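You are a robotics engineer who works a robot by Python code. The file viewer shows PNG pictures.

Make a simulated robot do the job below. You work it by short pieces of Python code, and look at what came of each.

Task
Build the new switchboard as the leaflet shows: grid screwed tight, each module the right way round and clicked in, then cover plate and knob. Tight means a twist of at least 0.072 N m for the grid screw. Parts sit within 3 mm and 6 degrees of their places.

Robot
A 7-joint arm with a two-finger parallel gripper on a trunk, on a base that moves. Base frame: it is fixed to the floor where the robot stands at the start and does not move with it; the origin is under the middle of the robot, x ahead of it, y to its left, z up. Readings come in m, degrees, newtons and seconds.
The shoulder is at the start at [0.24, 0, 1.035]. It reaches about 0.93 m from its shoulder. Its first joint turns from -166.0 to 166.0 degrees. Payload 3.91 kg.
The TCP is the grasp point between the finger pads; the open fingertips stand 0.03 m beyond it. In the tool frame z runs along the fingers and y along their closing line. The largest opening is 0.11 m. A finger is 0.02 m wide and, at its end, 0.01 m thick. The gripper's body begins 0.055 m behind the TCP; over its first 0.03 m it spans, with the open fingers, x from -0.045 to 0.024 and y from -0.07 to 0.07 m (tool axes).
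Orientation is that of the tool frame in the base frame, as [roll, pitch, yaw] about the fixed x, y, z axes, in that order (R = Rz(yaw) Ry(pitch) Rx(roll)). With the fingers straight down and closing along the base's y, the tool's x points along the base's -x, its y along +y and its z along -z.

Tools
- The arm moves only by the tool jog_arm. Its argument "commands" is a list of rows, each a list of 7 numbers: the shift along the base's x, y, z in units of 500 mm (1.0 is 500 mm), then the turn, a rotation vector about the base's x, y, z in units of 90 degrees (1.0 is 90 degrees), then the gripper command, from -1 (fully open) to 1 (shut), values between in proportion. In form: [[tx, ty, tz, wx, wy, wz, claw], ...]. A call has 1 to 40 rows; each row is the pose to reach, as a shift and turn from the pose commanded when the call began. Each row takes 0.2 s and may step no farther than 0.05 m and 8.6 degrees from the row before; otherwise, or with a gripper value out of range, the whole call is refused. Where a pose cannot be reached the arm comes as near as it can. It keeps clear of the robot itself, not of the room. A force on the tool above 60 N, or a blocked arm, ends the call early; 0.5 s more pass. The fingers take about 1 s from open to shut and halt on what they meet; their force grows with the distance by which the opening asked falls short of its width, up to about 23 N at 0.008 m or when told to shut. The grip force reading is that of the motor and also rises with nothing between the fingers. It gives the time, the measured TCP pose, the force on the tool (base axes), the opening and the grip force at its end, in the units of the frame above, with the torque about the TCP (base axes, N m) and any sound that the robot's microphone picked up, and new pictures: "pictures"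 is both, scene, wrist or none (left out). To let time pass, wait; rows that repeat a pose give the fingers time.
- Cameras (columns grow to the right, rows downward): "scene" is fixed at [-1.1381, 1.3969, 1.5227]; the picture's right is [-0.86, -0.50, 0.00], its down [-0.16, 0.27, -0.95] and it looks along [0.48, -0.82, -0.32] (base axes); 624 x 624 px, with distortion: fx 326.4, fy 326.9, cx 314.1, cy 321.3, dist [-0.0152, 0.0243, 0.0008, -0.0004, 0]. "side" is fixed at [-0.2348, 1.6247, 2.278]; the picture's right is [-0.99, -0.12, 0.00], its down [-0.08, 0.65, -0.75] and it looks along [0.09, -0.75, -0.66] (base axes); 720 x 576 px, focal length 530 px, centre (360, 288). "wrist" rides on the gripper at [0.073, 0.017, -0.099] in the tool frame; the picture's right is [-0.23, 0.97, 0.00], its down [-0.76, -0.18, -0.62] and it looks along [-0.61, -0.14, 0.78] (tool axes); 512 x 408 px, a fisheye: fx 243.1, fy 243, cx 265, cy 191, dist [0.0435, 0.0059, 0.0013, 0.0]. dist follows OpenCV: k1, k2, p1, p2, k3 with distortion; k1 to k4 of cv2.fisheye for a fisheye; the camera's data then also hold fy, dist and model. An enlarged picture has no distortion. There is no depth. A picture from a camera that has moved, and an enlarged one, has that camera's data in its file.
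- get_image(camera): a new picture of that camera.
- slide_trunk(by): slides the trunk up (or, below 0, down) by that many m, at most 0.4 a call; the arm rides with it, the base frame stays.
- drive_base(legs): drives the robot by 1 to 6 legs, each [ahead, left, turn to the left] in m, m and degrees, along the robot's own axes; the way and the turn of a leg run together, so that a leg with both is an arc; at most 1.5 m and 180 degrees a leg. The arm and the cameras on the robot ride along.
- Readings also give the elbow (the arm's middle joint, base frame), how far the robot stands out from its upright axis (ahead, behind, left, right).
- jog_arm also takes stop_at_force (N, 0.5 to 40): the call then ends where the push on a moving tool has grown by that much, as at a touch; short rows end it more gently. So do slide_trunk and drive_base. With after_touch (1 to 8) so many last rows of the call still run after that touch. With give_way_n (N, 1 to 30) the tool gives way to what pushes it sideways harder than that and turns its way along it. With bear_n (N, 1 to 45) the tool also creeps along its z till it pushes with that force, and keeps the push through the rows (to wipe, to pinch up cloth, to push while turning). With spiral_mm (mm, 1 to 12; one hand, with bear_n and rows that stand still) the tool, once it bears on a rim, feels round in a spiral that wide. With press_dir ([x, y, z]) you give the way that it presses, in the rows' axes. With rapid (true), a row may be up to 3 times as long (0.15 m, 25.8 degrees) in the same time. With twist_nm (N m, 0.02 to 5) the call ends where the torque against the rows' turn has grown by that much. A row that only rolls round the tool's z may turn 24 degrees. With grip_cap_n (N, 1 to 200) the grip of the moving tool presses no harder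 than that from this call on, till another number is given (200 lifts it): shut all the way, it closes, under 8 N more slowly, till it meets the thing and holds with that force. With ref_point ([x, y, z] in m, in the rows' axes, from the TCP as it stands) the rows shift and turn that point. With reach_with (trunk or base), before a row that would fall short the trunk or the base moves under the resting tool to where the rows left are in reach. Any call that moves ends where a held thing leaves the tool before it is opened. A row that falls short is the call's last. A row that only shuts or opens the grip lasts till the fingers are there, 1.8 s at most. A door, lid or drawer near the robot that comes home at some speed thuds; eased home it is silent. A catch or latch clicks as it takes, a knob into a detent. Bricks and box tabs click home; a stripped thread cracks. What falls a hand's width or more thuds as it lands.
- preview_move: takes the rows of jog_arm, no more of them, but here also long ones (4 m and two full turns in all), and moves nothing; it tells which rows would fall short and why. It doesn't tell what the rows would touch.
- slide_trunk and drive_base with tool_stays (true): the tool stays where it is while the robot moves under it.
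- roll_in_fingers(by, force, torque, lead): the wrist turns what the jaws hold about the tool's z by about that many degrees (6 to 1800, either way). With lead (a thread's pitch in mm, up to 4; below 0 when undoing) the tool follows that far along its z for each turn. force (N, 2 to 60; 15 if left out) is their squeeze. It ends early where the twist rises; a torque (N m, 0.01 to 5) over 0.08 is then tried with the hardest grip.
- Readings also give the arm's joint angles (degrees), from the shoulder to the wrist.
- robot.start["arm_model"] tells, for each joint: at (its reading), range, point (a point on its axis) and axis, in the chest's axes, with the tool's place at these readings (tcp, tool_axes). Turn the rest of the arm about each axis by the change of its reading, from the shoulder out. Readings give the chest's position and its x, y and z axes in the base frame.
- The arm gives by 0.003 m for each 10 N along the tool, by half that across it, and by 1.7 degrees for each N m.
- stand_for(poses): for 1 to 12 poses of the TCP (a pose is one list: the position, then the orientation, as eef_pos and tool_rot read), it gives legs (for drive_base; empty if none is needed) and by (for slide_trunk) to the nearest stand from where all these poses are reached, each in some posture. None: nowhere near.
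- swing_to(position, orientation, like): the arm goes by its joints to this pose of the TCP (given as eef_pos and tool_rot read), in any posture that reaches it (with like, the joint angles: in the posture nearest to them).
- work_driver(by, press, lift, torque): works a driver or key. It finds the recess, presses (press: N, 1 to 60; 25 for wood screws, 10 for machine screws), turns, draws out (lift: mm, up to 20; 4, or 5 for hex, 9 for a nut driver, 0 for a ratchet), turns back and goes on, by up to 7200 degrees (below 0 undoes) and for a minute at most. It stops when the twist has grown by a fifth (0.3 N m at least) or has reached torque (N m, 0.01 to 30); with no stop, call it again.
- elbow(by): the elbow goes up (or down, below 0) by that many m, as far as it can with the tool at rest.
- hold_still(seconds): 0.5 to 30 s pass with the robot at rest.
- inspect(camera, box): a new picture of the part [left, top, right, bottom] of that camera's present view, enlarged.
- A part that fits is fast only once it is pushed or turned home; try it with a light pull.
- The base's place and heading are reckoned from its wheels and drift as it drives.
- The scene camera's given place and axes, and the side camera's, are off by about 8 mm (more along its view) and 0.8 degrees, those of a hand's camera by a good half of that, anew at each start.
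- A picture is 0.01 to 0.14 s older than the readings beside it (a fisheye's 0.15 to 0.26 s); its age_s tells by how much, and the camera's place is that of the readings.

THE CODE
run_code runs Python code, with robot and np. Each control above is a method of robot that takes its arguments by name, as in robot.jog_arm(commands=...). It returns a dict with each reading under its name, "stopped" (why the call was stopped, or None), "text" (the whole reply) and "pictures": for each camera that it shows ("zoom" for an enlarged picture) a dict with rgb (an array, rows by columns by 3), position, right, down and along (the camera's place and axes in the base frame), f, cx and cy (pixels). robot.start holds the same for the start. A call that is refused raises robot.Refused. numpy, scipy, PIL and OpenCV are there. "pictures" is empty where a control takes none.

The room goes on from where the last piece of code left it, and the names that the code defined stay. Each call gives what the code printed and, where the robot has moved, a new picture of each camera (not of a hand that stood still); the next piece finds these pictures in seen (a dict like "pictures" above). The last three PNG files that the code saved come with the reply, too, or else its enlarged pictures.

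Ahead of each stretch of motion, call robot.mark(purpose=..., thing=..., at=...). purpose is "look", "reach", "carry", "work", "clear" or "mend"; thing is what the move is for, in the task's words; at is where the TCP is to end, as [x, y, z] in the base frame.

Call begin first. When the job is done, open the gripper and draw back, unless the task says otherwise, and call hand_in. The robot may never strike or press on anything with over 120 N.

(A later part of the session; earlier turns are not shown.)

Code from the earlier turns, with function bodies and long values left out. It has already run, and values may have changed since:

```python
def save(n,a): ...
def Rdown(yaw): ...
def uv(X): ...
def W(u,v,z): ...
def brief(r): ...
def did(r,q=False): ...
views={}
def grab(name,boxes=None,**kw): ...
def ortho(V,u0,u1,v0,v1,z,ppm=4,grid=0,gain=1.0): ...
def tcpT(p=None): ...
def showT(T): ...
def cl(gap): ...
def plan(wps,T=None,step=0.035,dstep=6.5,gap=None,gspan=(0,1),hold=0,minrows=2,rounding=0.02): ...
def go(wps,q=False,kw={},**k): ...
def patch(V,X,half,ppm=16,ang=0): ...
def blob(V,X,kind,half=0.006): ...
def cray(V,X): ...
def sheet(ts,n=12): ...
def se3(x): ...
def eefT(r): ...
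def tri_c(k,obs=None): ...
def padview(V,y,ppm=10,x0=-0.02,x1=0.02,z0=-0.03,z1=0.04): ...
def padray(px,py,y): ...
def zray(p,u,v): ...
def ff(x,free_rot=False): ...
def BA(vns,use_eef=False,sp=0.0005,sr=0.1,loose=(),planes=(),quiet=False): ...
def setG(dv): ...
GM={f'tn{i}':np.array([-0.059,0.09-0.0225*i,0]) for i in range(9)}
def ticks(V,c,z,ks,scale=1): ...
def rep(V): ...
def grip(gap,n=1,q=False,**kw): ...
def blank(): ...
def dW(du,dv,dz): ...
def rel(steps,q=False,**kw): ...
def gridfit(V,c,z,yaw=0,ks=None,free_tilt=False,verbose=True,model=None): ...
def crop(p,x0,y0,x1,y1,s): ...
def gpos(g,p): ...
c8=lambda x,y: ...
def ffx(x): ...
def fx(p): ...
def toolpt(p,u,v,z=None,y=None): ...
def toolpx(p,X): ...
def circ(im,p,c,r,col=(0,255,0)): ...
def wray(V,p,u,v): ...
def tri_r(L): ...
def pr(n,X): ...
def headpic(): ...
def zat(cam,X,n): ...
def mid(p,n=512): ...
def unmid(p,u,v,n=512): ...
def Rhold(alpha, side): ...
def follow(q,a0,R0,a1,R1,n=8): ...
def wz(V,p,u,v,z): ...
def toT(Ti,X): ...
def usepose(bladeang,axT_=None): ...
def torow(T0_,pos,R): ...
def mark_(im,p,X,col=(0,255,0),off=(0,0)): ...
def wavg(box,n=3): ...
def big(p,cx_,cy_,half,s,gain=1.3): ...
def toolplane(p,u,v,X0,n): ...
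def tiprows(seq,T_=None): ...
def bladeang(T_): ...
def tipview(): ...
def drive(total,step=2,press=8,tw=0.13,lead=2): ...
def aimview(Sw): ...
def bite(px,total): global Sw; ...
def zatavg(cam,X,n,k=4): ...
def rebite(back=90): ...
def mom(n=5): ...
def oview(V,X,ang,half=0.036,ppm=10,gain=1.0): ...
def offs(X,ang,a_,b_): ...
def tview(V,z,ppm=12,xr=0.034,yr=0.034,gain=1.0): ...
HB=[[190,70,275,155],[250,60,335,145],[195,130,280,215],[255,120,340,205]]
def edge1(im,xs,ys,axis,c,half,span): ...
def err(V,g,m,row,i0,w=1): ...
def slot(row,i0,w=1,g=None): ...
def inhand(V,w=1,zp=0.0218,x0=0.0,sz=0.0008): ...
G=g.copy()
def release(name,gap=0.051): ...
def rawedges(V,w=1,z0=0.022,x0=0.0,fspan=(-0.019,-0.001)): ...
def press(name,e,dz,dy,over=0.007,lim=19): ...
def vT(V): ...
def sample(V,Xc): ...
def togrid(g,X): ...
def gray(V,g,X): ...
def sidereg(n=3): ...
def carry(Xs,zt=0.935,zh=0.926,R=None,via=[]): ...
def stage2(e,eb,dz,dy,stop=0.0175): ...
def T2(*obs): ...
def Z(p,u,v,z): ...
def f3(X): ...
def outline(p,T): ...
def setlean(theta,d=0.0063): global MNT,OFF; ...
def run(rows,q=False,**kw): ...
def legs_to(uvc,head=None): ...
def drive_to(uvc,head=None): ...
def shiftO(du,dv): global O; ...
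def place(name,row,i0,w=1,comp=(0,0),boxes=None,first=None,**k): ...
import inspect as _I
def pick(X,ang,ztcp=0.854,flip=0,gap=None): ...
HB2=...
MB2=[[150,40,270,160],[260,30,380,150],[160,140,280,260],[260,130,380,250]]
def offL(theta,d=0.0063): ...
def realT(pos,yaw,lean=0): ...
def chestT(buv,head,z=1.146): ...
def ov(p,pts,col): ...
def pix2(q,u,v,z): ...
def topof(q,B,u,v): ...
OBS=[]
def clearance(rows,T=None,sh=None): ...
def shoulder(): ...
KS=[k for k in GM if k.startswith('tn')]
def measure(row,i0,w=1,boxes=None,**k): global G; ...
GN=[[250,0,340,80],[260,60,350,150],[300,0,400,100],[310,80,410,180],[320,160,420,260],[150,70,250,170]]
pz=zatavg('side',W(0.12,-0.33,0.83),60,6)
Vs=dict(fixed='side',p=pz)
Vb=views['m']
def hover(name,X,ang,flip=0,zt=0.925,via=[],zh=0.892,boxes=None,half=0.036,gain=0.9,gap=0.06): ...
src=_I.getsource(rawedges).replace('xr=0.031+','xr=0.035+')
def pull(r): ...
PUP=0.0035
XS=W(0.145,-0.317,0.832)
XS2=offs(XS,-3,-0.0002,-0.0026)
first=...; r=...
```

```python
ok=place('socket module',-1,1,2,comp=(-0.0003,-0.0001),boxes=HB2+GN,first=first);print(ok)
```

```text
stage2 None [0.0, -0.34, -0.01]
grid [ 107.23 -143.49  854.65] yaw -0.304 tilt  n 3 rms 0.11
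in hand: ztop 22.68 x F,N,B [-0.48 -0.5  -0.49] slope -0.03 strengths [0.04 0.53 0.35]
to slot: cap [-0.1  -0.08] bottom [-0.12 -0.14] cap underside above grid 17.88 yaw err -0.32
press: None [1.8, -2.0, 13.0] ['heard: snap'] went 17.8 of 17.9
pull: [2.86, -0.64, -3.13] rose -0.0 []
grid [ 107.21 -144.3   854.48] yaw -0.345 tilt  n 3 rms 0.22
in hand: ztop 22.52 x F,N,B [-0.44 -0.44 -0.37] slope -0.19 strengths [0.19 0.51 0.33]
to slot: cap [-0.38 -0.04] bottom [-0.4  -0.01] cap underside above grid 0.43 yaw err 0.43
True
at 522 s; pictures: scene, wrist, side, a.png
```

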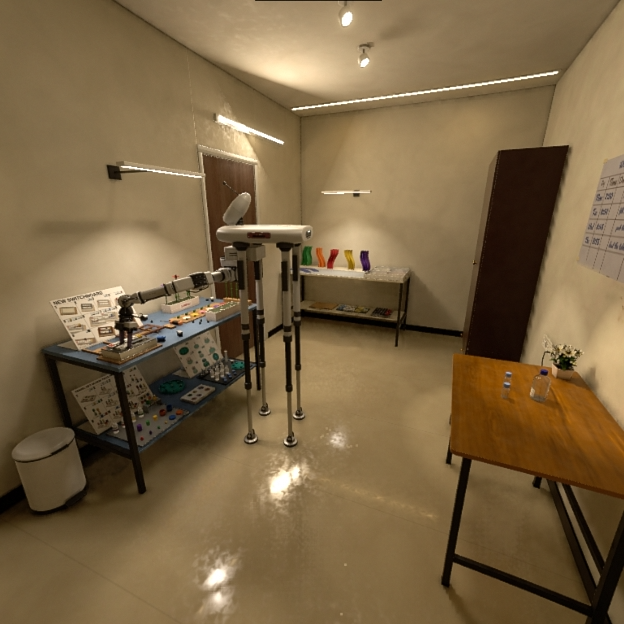

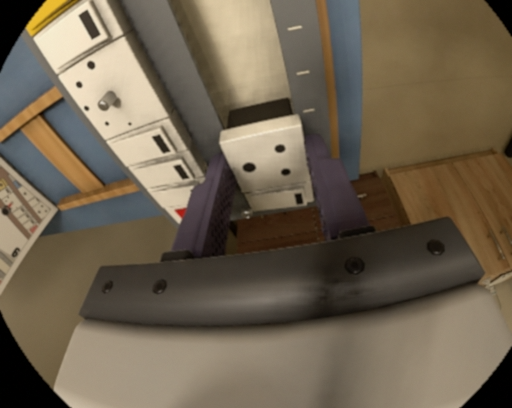

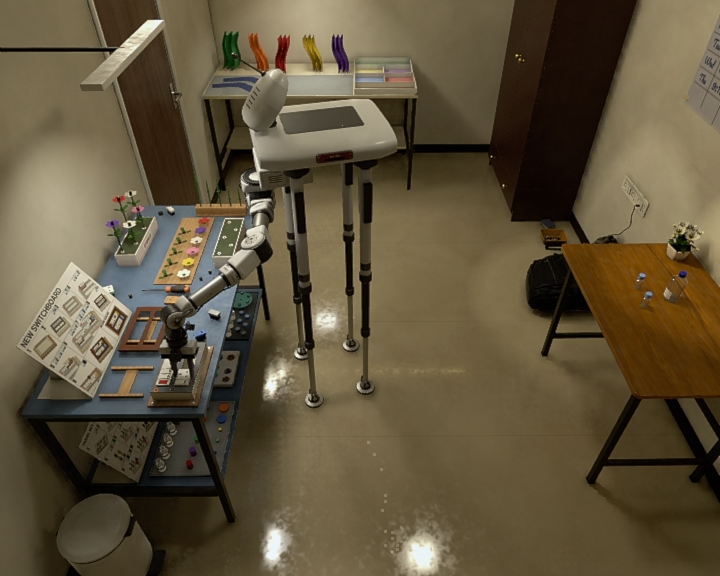

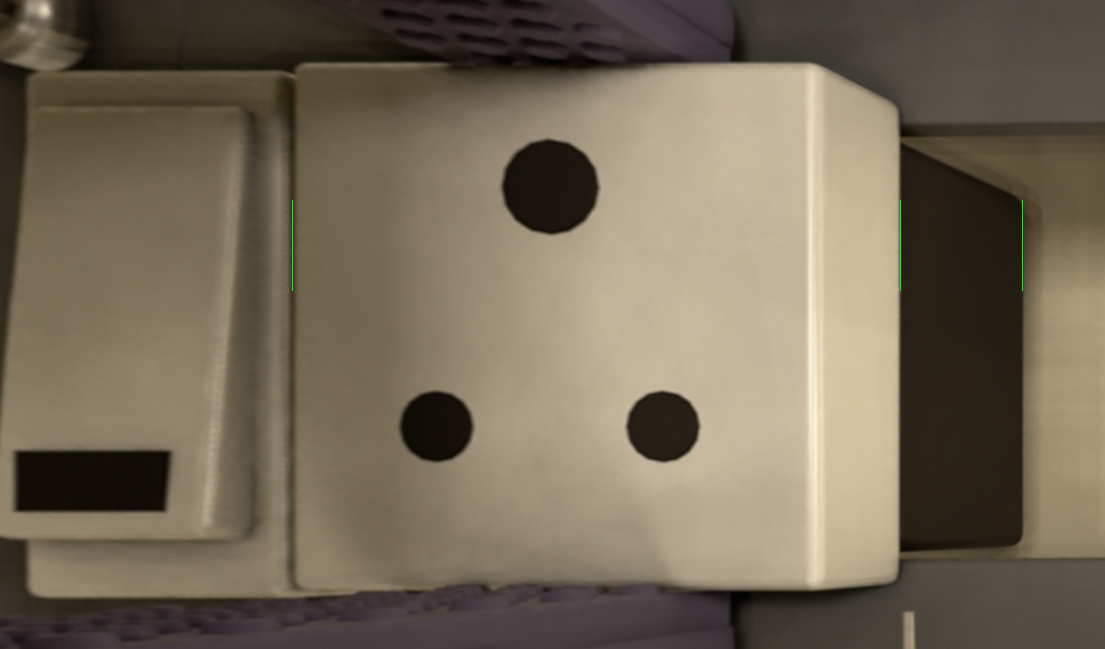

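```python
V=grab('h2',boxes=[[50,40,140,130],[20,0,120,90]]+GN);g=gridfit(V,G[:2],G[2],G[3],ks=KS)
ZC=0.0107
def togm(X,g):
    d=uv(X)-g[:2];c_,s_=np.cos(np.radians(g[3])),np.sin(np.radians(g[3]));return np.array([c_*d[0]+s_*d[1],-s_*d[0]+c_*d[1],X[2]-g[2]])
DOT={};vs_=[]
for i,a_ in enumerate([180,135,90,45,0]):
    p_=[0.031+0.018*np.sin(np.radians(a_)),-0.0225-0.018*np.cos(np.radians(a_)),ZC]
    X,vis,dia=blob(V,gpos(g,p_),'dark',0.0038);vs_.append(vis)
    if X is not None: DOT['dot%d'%i]=togm(X,g);print(i,(DOT['dot%d'%i]*1000).round(2),((DOT['dot%d'%i]-p_)*1000).round(2),round(dia,2))
save('a.png',np.hstack(vs_))
XE=W(0.4175,-1.181,0.832);angE=137;RE=Rdown(7.5+angE-90)
setlean(0);p=tcpT()[:3,3]
wE=[(np.r_[p[:2],0.925],None),(W(0.19,-0.42,0.96),Rdown(-60)),(W(0.31,-0.80,0.975),Rdown(5)),(W(0.355,-1.02,0.975),Rdown(45)),(W(0.41,-1.165,0.935),RE),(np.r_[XE[:2],0.892],None)]
rw=plan(wE,gap=0.06,gspan=(0.25,0.7),hold=2,step=0.04,dstep=7.5,rounding=0.025);print(len(rw),clearance(rw,sh=shoulder()),robot.preview_move(commands=rw[:40])['text'])
setlean(12)
```

```text
grid [ 107.21 -144.33  854.49] yaw -0.376 tilt  n 3 rms 0.23
0 [31.49 -4.25 10.7 ] [0.49 0.25 0.  ] 1.91
1 [44.32 -9.55 10.7 ] [0.59 0.22 0.  ] 2.53
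2 [ 49.65 -22.34  10.7 ] [0.65 0.16 0.  ] 3.17
3 [ 44.35 -35.14  10.7 ] [0.62 0.09 0.  ] 3.78
4 [ 31.53 -40.43  10.7 ] [0.53 0.07 0.  ] 4.37
35 {'white1': 0.085, 'pink': 0.067, 'red': 0.06, 'white2': 0.038, 's1': 0.065} every row is in reach
at 522 s; pictures: scene, wrist, side, a.png
```

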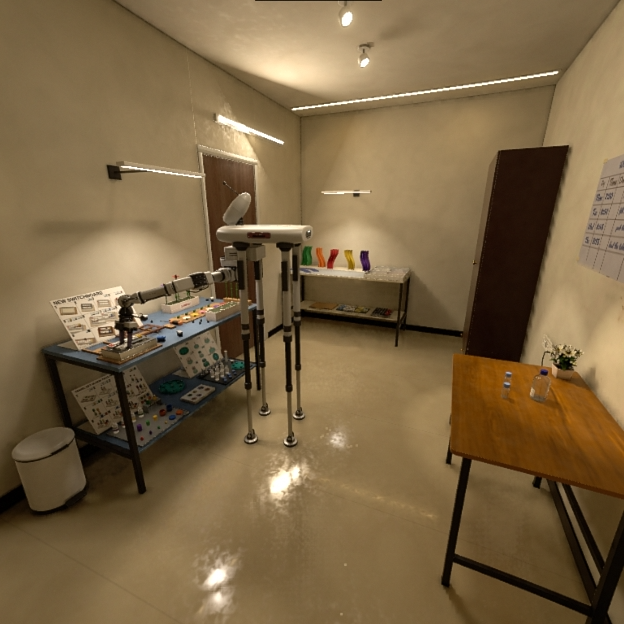

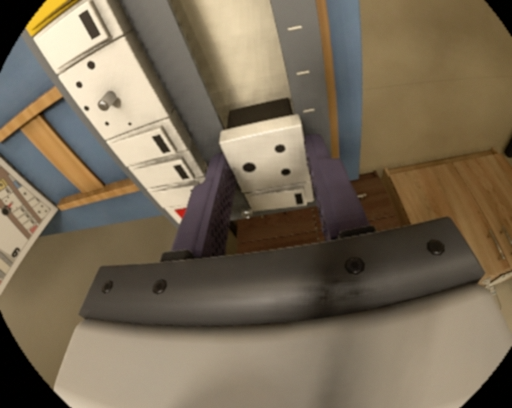

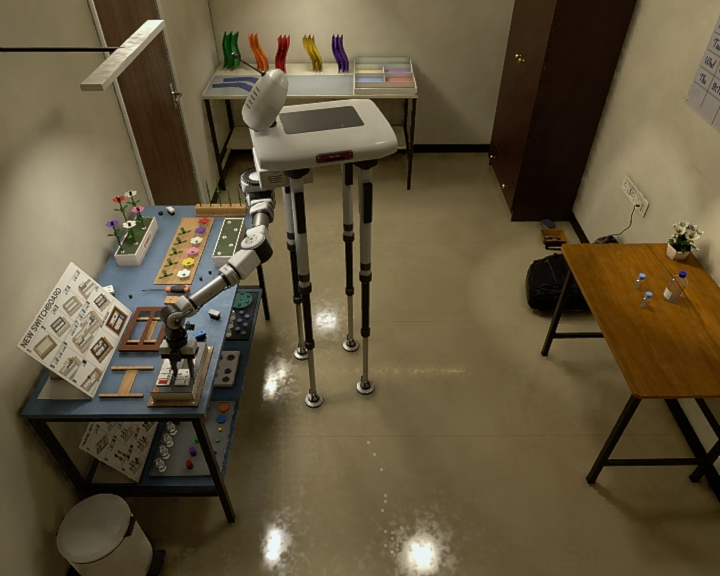

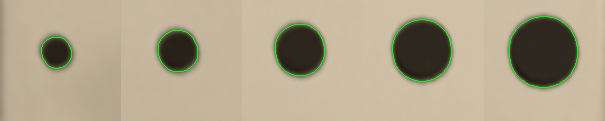

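```python
GM.update(DOT)
src=_I.getsource(gridfit).replace("kind,half=('orange',.011) if k.startswith('ring') else ('light',.006)","kind,half=('orange',.011) if k.startswith('ring') else ('dark',.0042) if k.startswith('dot') else ('light',.006)").replace("if kind=='orange' and","if kind=='dark' and abs(dia-(1.91+0.615*int(k[3])))>0.35: continue\n            if kind=='orange' and").replace("'n',len(ob)","'n',len(ob),list(ob)")
exec(src);KS=[k for k in GM if k.startswith('tn') or k.startswith('dot')]+['ringR']
print(gridfit(V,G[:2],G[2],G[3],ks=KS))
release('socket module');setlean(0)
robot.mark(purpose='reach',thing='switch module',at=[XE[0],XE[1],0.854])
p=tcpT()[:3,3];wE[0]=(np.r_[p[:2],0.925],None)
r=go(wE,gap=0.06,gspan=(0.25,0.7),hold=2,step=0.04,dstep=7.5,rounding=0.025);print('elbow',f3(r['elbow']))
V=grab('m',boxes=MB2);save('a.png',oview(V,XE,angE,half=0.036,gain=1.0))
```

```text
grid [ 107.2  -144.34  854.5 ] yaw -0.381 tilt  n 8 ['tn3', 'tn4', 'tn5', 'dot0', 'dot1', 'dot2', 'dot3', 'dot4'] rms 0.24
[ 0.10720022 -0.14433722  0.85450393 -0.38084152  0.          0.        ]
time_s:530.5 | eef_pos:[0.9868, -0.4849, 0.8953] | tool_rot:[-179.8, 0.0, 54.8] | force:[0.0, -0.2, 0.2] | moment:[0.01, -0.02, -0.01] | finger_gap:0.0594 | gripper_force:0.0 | joint angles:[30.9, 93.3, 109.1, 44.5, 73.9, 79.4, -106.0]
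    None ['mean force: [0.24, -0.05, -0.08]', "joints allow a turn about the tool's z of: [270.0, -70.0]"]
   cam-TCP uv [ 0.4182 -1.1815] z 0.8951 xyz [ 0.9868 -0.486   0.8951] rpy [-1.7985e+02 -4.0000e-02  5.4720e+01]  miss mm [ 0.78 -0.36  3.08]
elbow [ 206. -899. 1158.]
at 530 s; pictures: scene, wrist, side, a.png
```

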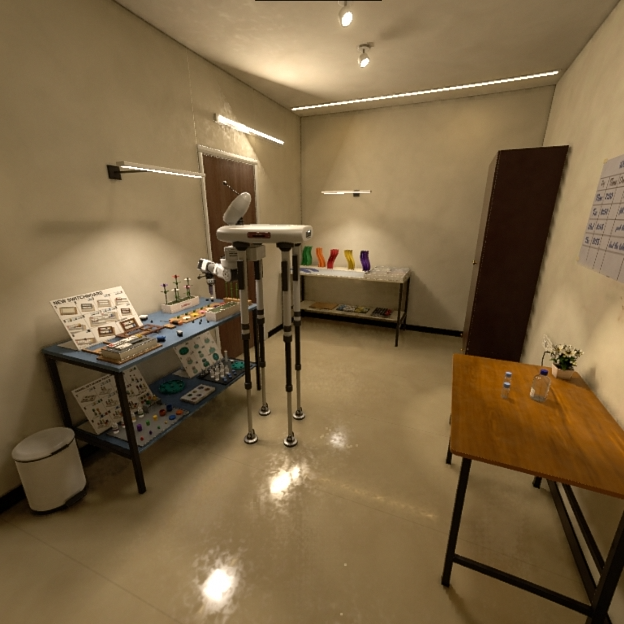

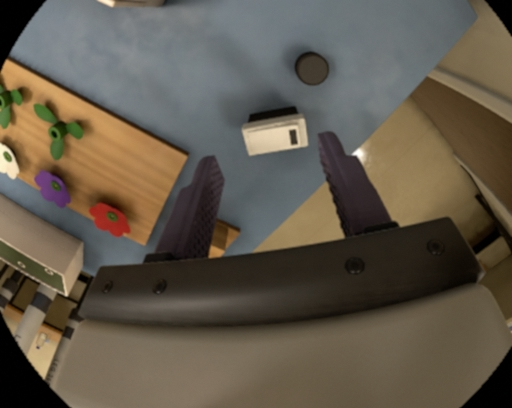

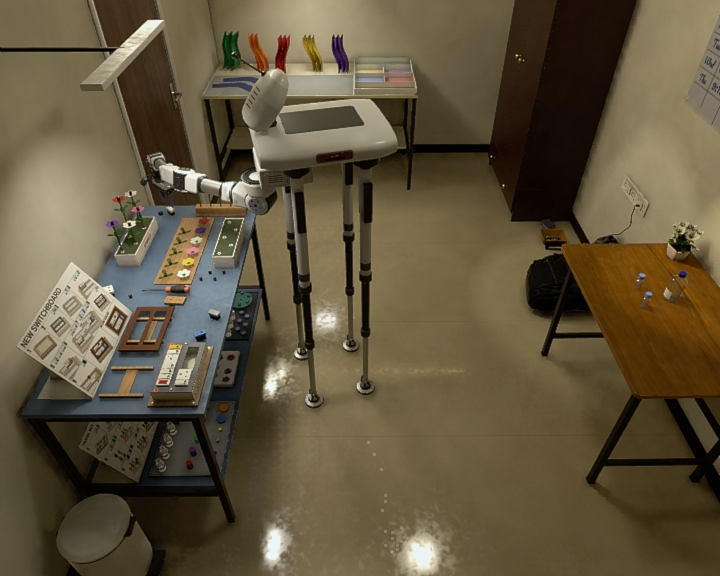

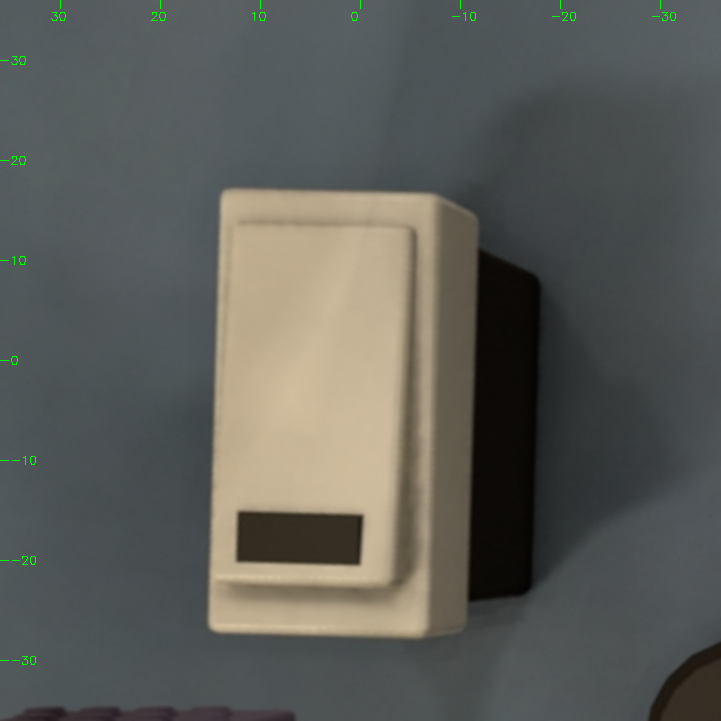

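```python
Vk2=grab('k2',boxes=[[270,25,355,110]]);save('b.png',oview(Vk2,W(0.471,-1.1825,0.8115),0,half=0.025,ppm=12,gain=1.8))
XE2=offs(XE,angE,-0.0053,0.0036)
r=pick(XE2,135.3)
if 0.041<r['finger_gap']<0.046:
    S=slot(-1,3);robot.mark(purpose='carry',thing='switch module',at=[S[0],S[1],0.888])
    p=tcpT()[:3,3];Rb=Rdown(7.5-0.35-90);su=uv(S)
    w_=[(np.r_[p[:2],0.905],None),(W(0.405,-1.16,0.95),None),(W(0.35,-1.02,0.975),Rdown(42)),(W(0.30,-0.80,0.975),Rdown(5)),(W(0.16,-0.40,0.96),Rdown(-58)),(W(su[0],su[1]-0.01,0.945),Rb),(W(su[0],su[1],0.926),None)]
    rw=plan(w_,step=0.04,dstep=7.5,rounding=0.025,hold=2);c=clearance(rw,sh=shoulder());pv=robot.preview_move(commands=rw[:40])['text'];print(len(rw),c,pv)
    if 'every row' in pv and min(c.values())>0.02:
        r=run(rw)
        GN2=GN+[[60,60,160,160],[110,20,210,120],[130,0,240,80]]
        first=measure(-1,3,1,HB+GN2);save('a.png',first[0]['vis'])
```

```text
gap 0.0435 23.5 [0.1, -0.3, -0.3] uv [ 0.4189 -1.188 ] z 0.8538 xyz [ 0.9883 -0.4925  0.8538] rpy [-1.7996e+02  6.0000e-02  5.2790e+01]
35 {'white1': 0.09, 'pink': 0.072, 'red': 0.067, 'white2': 0.044, 's1': 0.061, 'wall': 0.09} every row is in reach
time_s:540.2 | eef_pos:[0.5112, 0.5106, 0.9282] | tool_rot:[179.6, -0.1, -83.1] | force:[-1.1, 0.5, 0.6] | moment:[0.03, -0.06, -0.01] | finger_gap:0.0435 | gripper_force:23.2 | joint angles:[-85.6, 92.9, 97.7, 57.5, 83.6, 85.4, 133.7]
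    None ['mean force: [0.13, 0.23, -0.21]', "joints allow a turn about the tool's z of: [30.0, -310.0]"]
grid [ 107.09 -144.36  855.18] yaw -0.922 tilt  n 10 ['tn0', 'tn4', 'tn5', 'tn6', 'tn7', 'dot0', 'dot1', 'dot2', 'dot3', 'dot4'] rms 1.37
in hand: ztop 22.42 x F,N,B [-0.17 -0.2   0.07] slope -0.18 strengths [0.05 0.6  0.42]
to slot: cap [ 2.31 -1.17] bottom [ 2.52 -0.86] cap underside above grid 38.33 yaw err -0.37
at 540 s; pictures: scene, wrist, side, b.png, a.png
```

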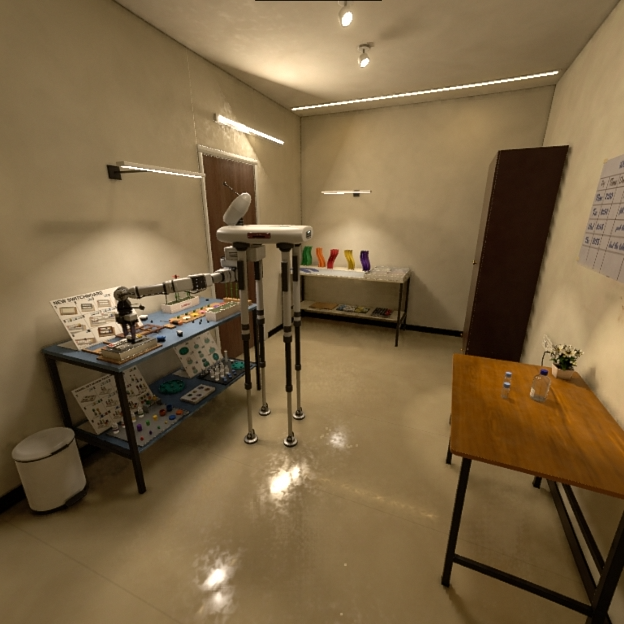

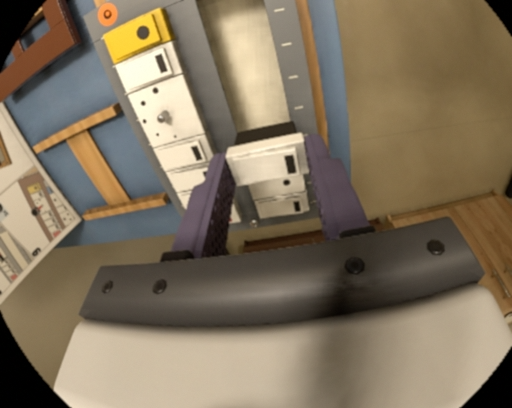

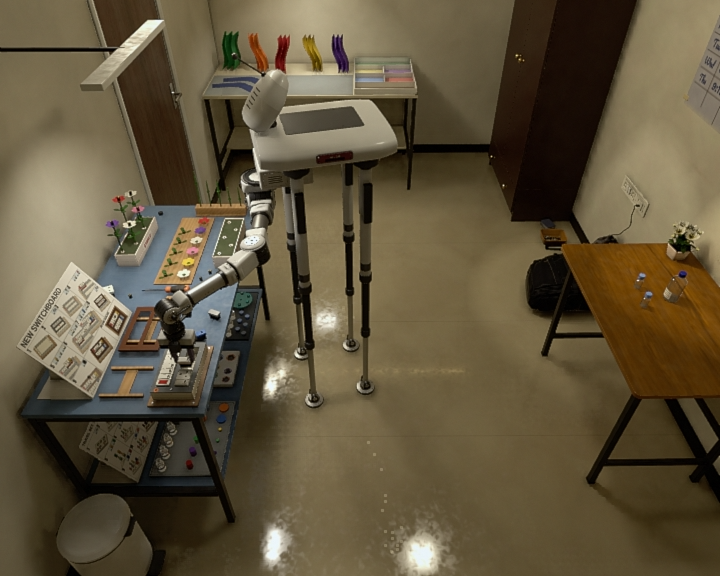

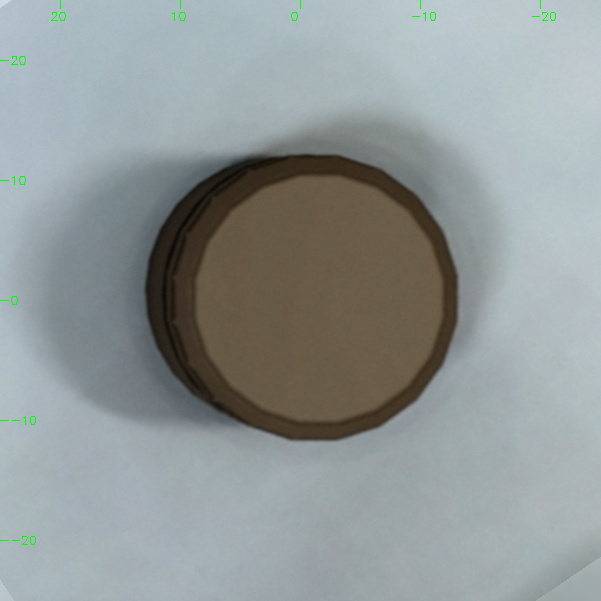

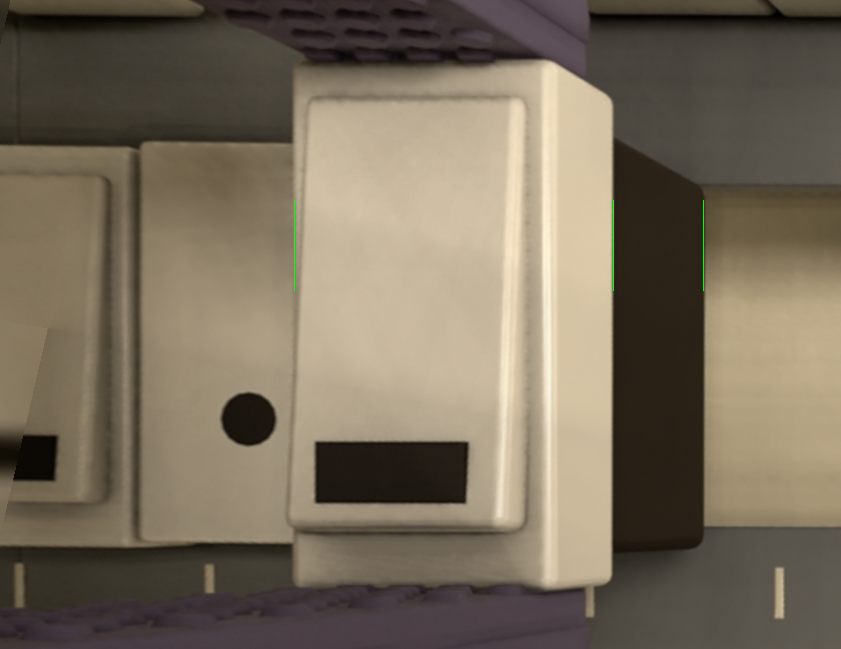

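```python
first=measure(-1,3,1,HB+GN2);print(showT(tcpT()))
print(gridfit(views['h'],G[:2],G[2],G[3],ks=KS,free_tilt=True))
Vs,g0,sr=sidereg()
```

```text
grid [ 107.09 -144.36  855.18] yaw -0.926 tilt  n 10 ['tn0', 'tn4', 'tn5', 'tn6', 'tn7', 'dot0', 'dot1', 'dot2', 'dot3', 'dot4'] rms 1.33
in hand: ztop 22.42 x F,N,B [-0.17 -0.2   0.07] slope -0.18 strengths [0.05 0.6  0.42]
to slot: cap [ 2.32 -1.17] bottom [ 2.52 -0.85] cap underside above grid 38.34 yaw err -0.38
uv [ 0.0739 -0.1315] z 0.9264 xyz [0.5084 0.51   0.9264] rpy [ 1.795e+02 -1.500e-01 -8.313e+01]
grid [ 107.1  -144.37  855.23] yaw -0.868 tilt [-0.015  0.308] n 9 ['tn4', 'tn5', 'tn6', 'tn7', 'dot0', 'dot1', 'dot2', 'dot3', 'dot4'] rms 0.27
[ 0.10709654 -0.14436793  0.85523042 -0.86780293 -0.01469168  0.30785631]
side ticks 8 offset [-0.5  -0.36] rms [0.17 0.08]
at 540 s; pictures: 1439_zoom.png, 1440_zoom.png, 1441_zoom.png
```

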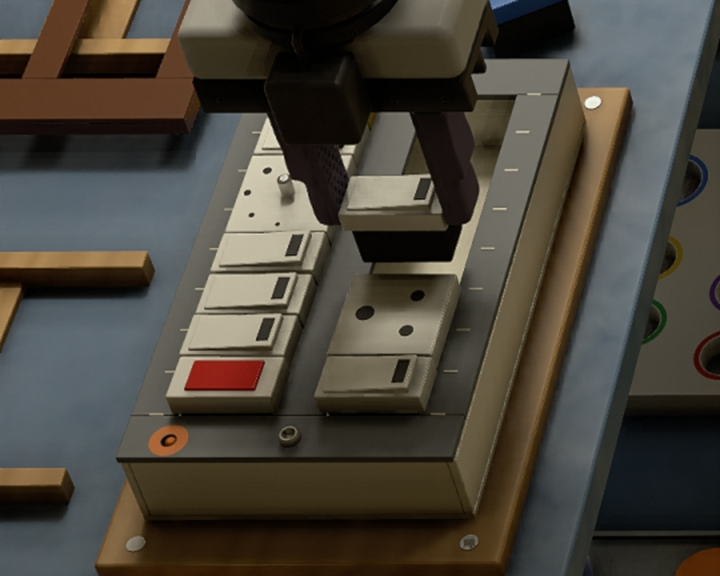

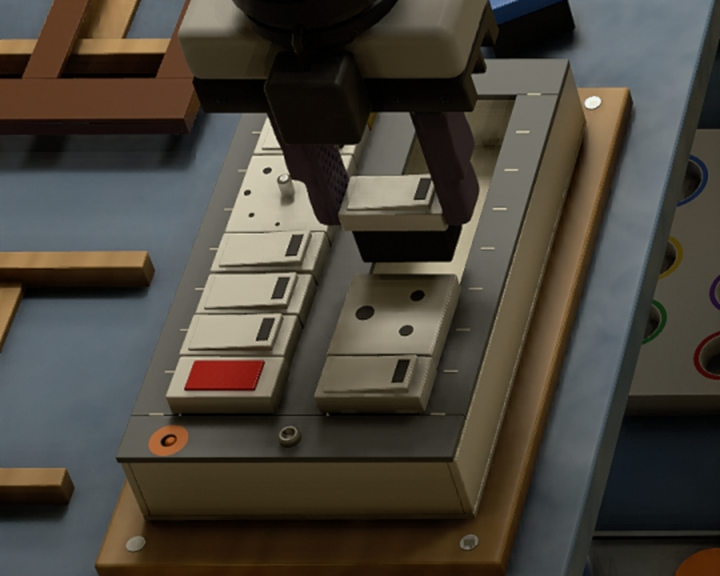

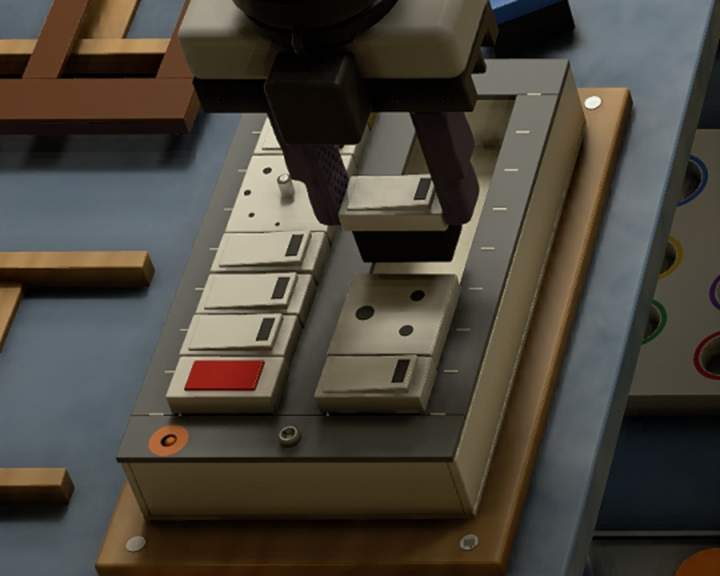

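```python
ok=place('switch module',-1,3,1,comp=(-0.0004,-0.0003),boxes=HB+GN2,first=first);print(ok)
```

```text
stage2 None [0.22, -0.46, 0.1]
grid [ 107.29 -144.06  854.82] yaw -0.364 tilt  n 10 ['tn4', 'tn5', 'tn6', 'tn7', 'dot0', 'dot1', 'dot2', 'dot3', 'dot4', 'ringR'] rms 1.16
in hand: ztop 22.48 x F,N,B [-0.22 -0.23  0.04] slope -0.18 strengths [0.03 0.6  0.36]
to slot: cap [-1.12 -0.29] bottom [-0.92 -0.01] cap underside above grid 17.07 yaw err 0.17
press: None [-0.4, -1.0, 12.5] ['heard: snap'] went 16.3 of 17.1
pull: [1.82, 1.5, -6.17] rose -0.2 []
grid [ 105.94 -144.11  855.87] yaw -0.374 tilt  n 10 ['tn4', 'tn5', 'tn6', 'tn7', 'dot0', 'dot1', 'dot2', 'dot3', 'dot4', 'ringR'] rms 1.04
in hand: ztop 22.28 x F,N,B [-0.18 -0.14  0.13] slope -0.18 strengths [0.24 0.59 0.39]
to slot: cap [ 0.24 -0.42] bottom [ 0.35 -0.17] cap underside above grid -0.18 yaw err 0.22
True
at 546 s; pictures: scene, wrist, side, a.png
```

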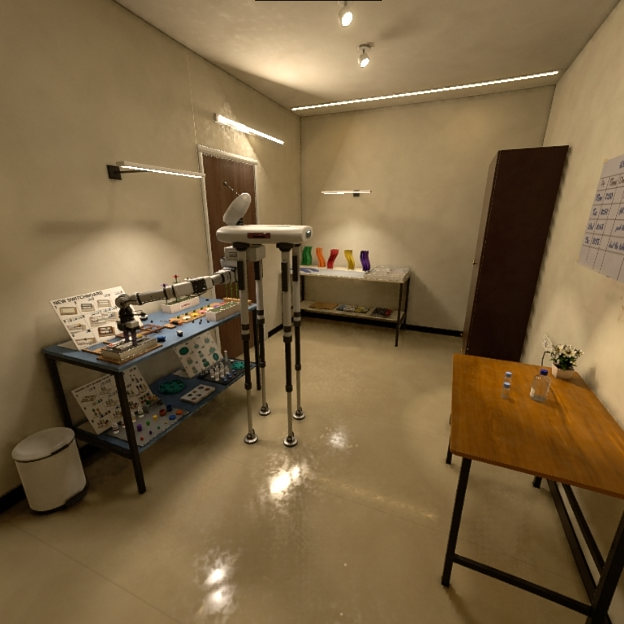

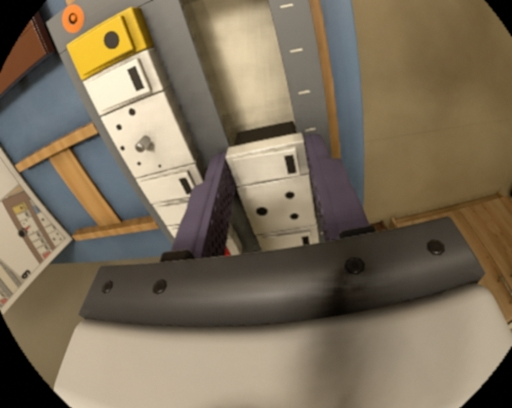

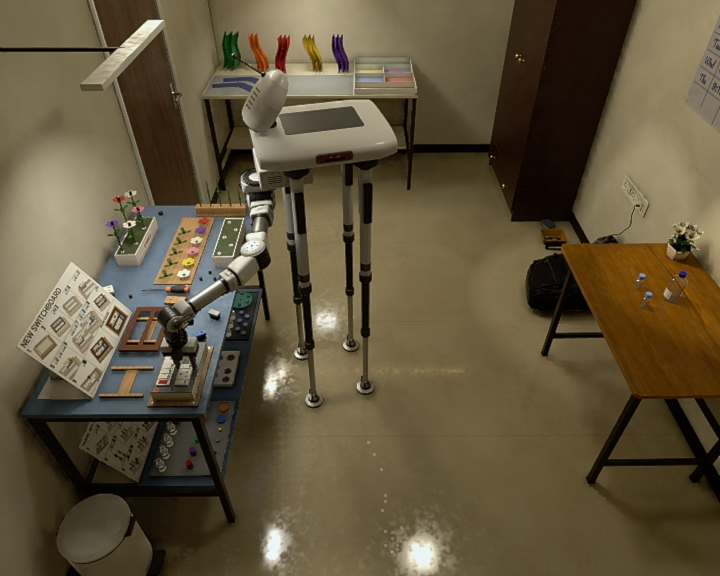

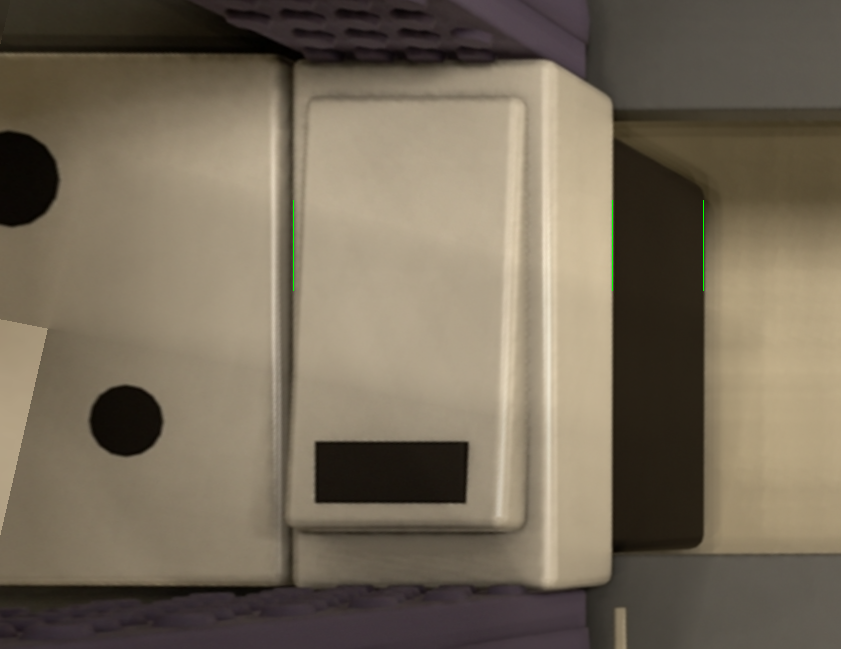

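```python
for t in np.linspace(0,1,10): OBS.append(('leaflet',W(0.365+0.174*t,-0.468,0)[:2],0.80+0.264*t,0.003))
PUP=0.003
release('socket module' if False else 'switch module')
XS=W(0.516,-0.574,0.832);angS=26;RS=Rdown(7.5+angS-90);p=tcpT()[:3,3]
w_=[(np.r_[p[:2],0.922],None),(W(0.15,-0.25,0.935),None),(W(0.37,-0.555,0.935),RS),(W(0.495,-0.574,0.92),None),(np.r_[XS[:2],0.892],None)]
rw=plan(w_,gap=0.06,gspan=(0.25,0.7),hold=2,step=0.04,dstep=7.5,rounding=0.025);c=clearance(rw,sh=shoulder());pv=robot.preview_move(commands=rw[:40])['text'];print(len(rw),c,pv)
if 'every row' in pv and min(c.values())>0.012:
    robot.mark(purpose='reach',thing='socket module',at=[XS[0],XS[1],0.854])
    r=run(rw);print('elbow',f3(r['elbow']));V=grab('m',boxes=MB2);save('a.png',oview(V,XS,angS,half=0.045,gain=1.0))
```

```text
22 {'purple': 0.081, 'leaflet': 0.024, 'wall': 0.016} every row is in reach
time_s:552.1 | eef_pos:[1.004, 0.1257, 0.8949] | tool_rot:[179.9, 0.0, -56.6] | force:[0.0, -0.1, -0.3] | moment:[0.03, 0.01, -0.04] | finger_gap:0.0594 | gripper_force:0.1 | joint angles:[-27.6, 90.6, 100.2, 53.0, 83.3, 82.3, 53.7]
    None ['mean force: [0.08, 0.58, 0.08]', "joints allow a turn about the tool's z of: [110.0, -230.0]"]
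elbow [ 157. -548. 1145.]
at 552 s; pictures: scene, wrist, side, a.png
```

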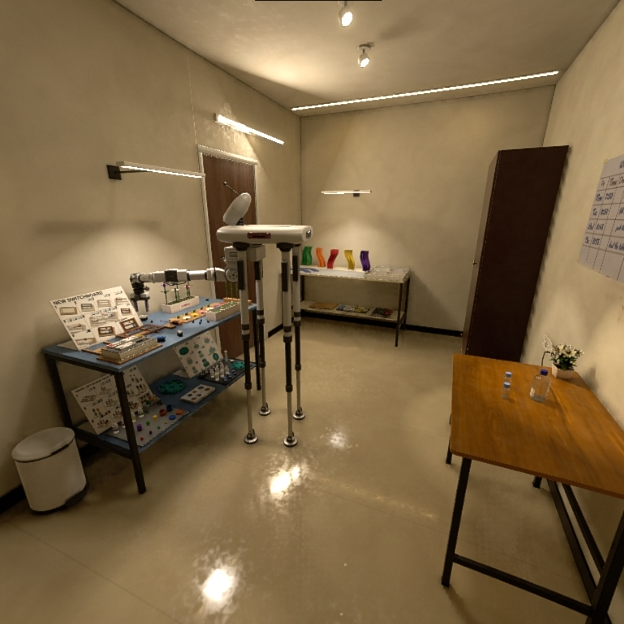

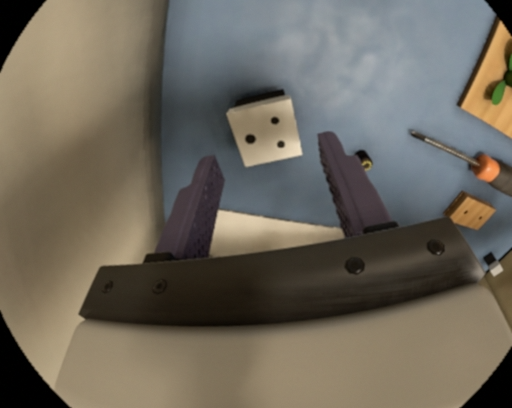

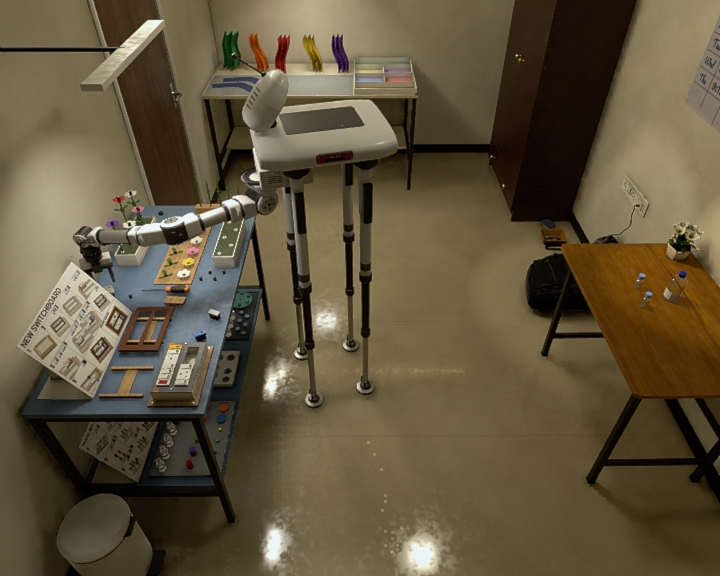

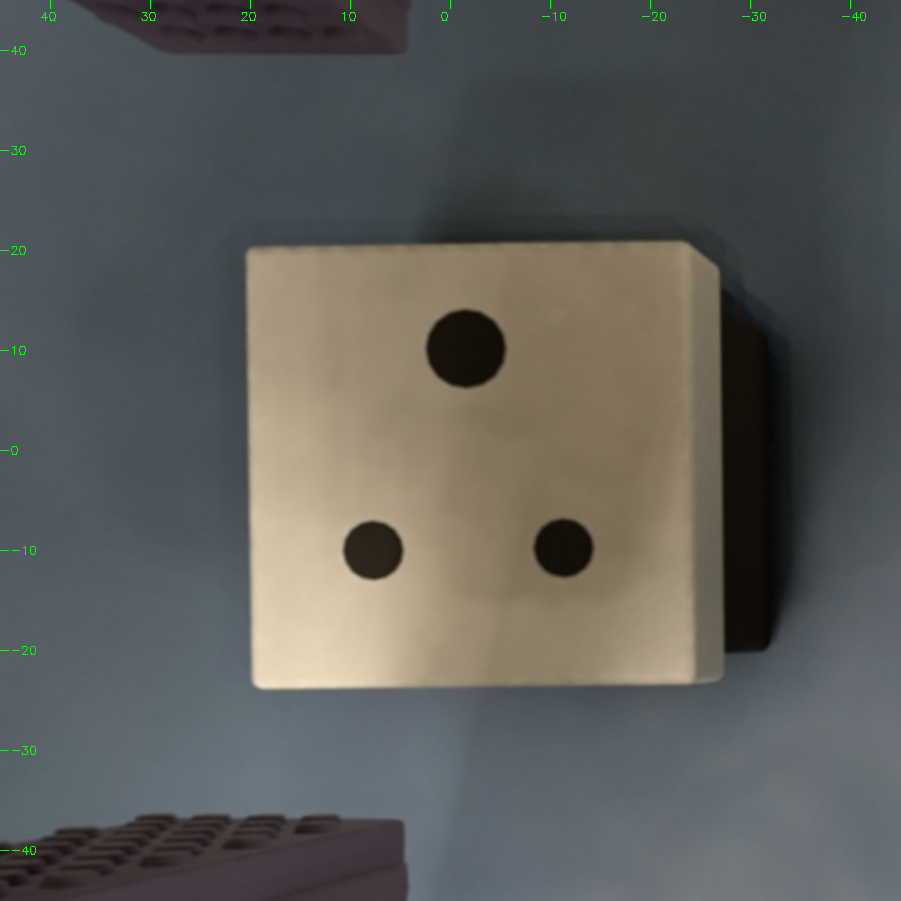

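```python
XS2=offs(XS,angS,-0.0015,-0.0021)
r=pick(XS2,26.8)
if 0.041<r['finger_gap']<0.046:
    S=slot(-1,4,2);robot.mark(purpose='carry',thing='socket module',at=[S[0],S[1],0.888])
    r=carry(S,zt=0.942,via=[(W(0.48,-0.578,0.925),None),(W(0.36,-0.55,0.94),None)])
    first=measure(-1,4,2,HB2+GN2);save('a.png',first[0]['vis'])
```

```text
gap 0.0434 22.9 [0.4, -0.6, 1.0] uv [ 0.5169 -0.5746] z 0.8547 xyz [1.0053 0.1286 0.8547] rpy [ 1.7991e+02  7.0000e-02 -5.5650e+01]
grid [ 106.12 -144.23  853.58] yaw -0.223 tilt  n 8 ['tn6', 'tn7', 'tn8', 'dot0', 'dot2', 'dot3', 'dot4', 'ringR'] rms 0.91
in hand: ztop 23.04 x F,N,B [0.14 0.11 0.43] slope -0.22 strengths [0.09 0.58 0.4 ]
to slot: cap [1.64 1.09] bottom [1.74 1.4 ] cap underside above grid 36.58 yaw err -0.17
at 560 s; pictures: scene, wrist, side, a.png
```

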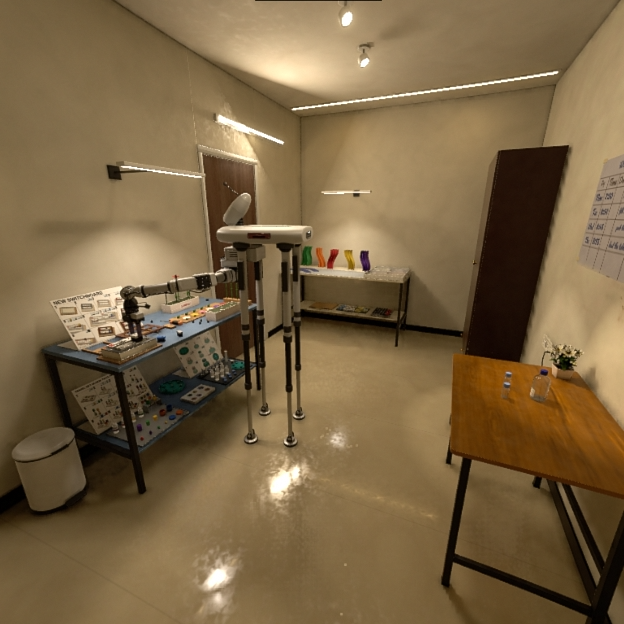

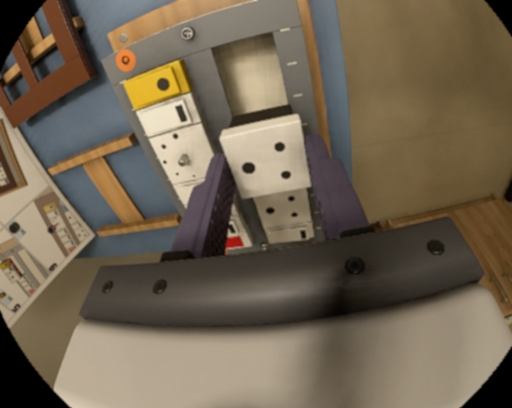

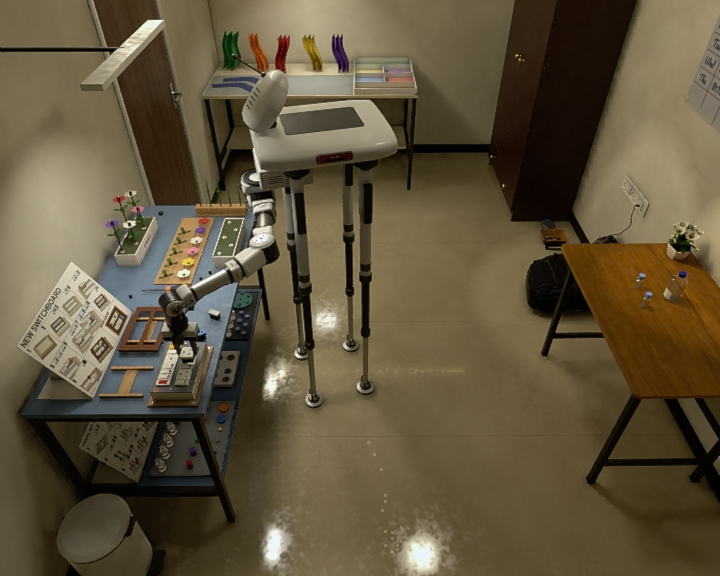

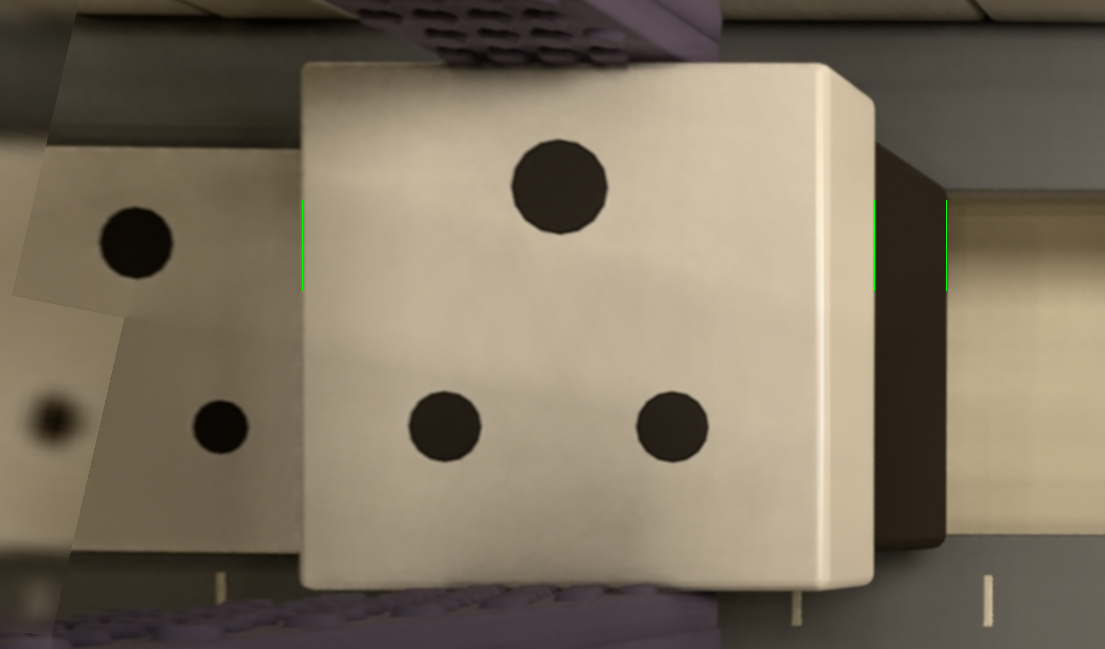

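```python
ok=place('socket module',-1,4,2,comp=(-0.0003,-0.0003),boxes=HB2+GN2,first=first);print(ok)
```

```text
stage2 None [0.15, 0.08, -0.21]
grid [ 107.85 -143.78  855.07] yaw -0.384 tilt  n 8 ['tn6', 'tn7', 'tn8', 'dot0', 'dot1', 'dot3', 'dot4', 'ringR'] rms 1.8
in hand: ztop 23.02 x F,N,B [0.11 0.12 0.46] slope -0.22 strengths [0.1  0.59 0.36]
to slot: cap [-0.12 -0.72] bottom [-0.02 -0.37] cap underside above grid 17.99 yaw err -0.28
press: None [0.0, 1.4, 12.7] ['heard: snap'] went 18.2 of 18.0
pull: [1.47, 4.45, -3.89] rose -0.1 []
grid [ 107.54 -145.28  854.81] yaw -0.199 tilt  n 6 ['tn6', 'tn7', 'tn8', 'dot0', 'dot4', 'ringR'] rms 0.58
in hand: ztop 22.98 x F,N,B [0.11 0.12 0.43] slope -0.20 strengths [0.21 0.56 0.37]
to slot: cap [-0.45 -0.27] bottom [-0.44  0.03] cap underside above grid 0.02 yaw err -0.13
True
at 565 s; pictures: scene, wrist, side, a.png
```

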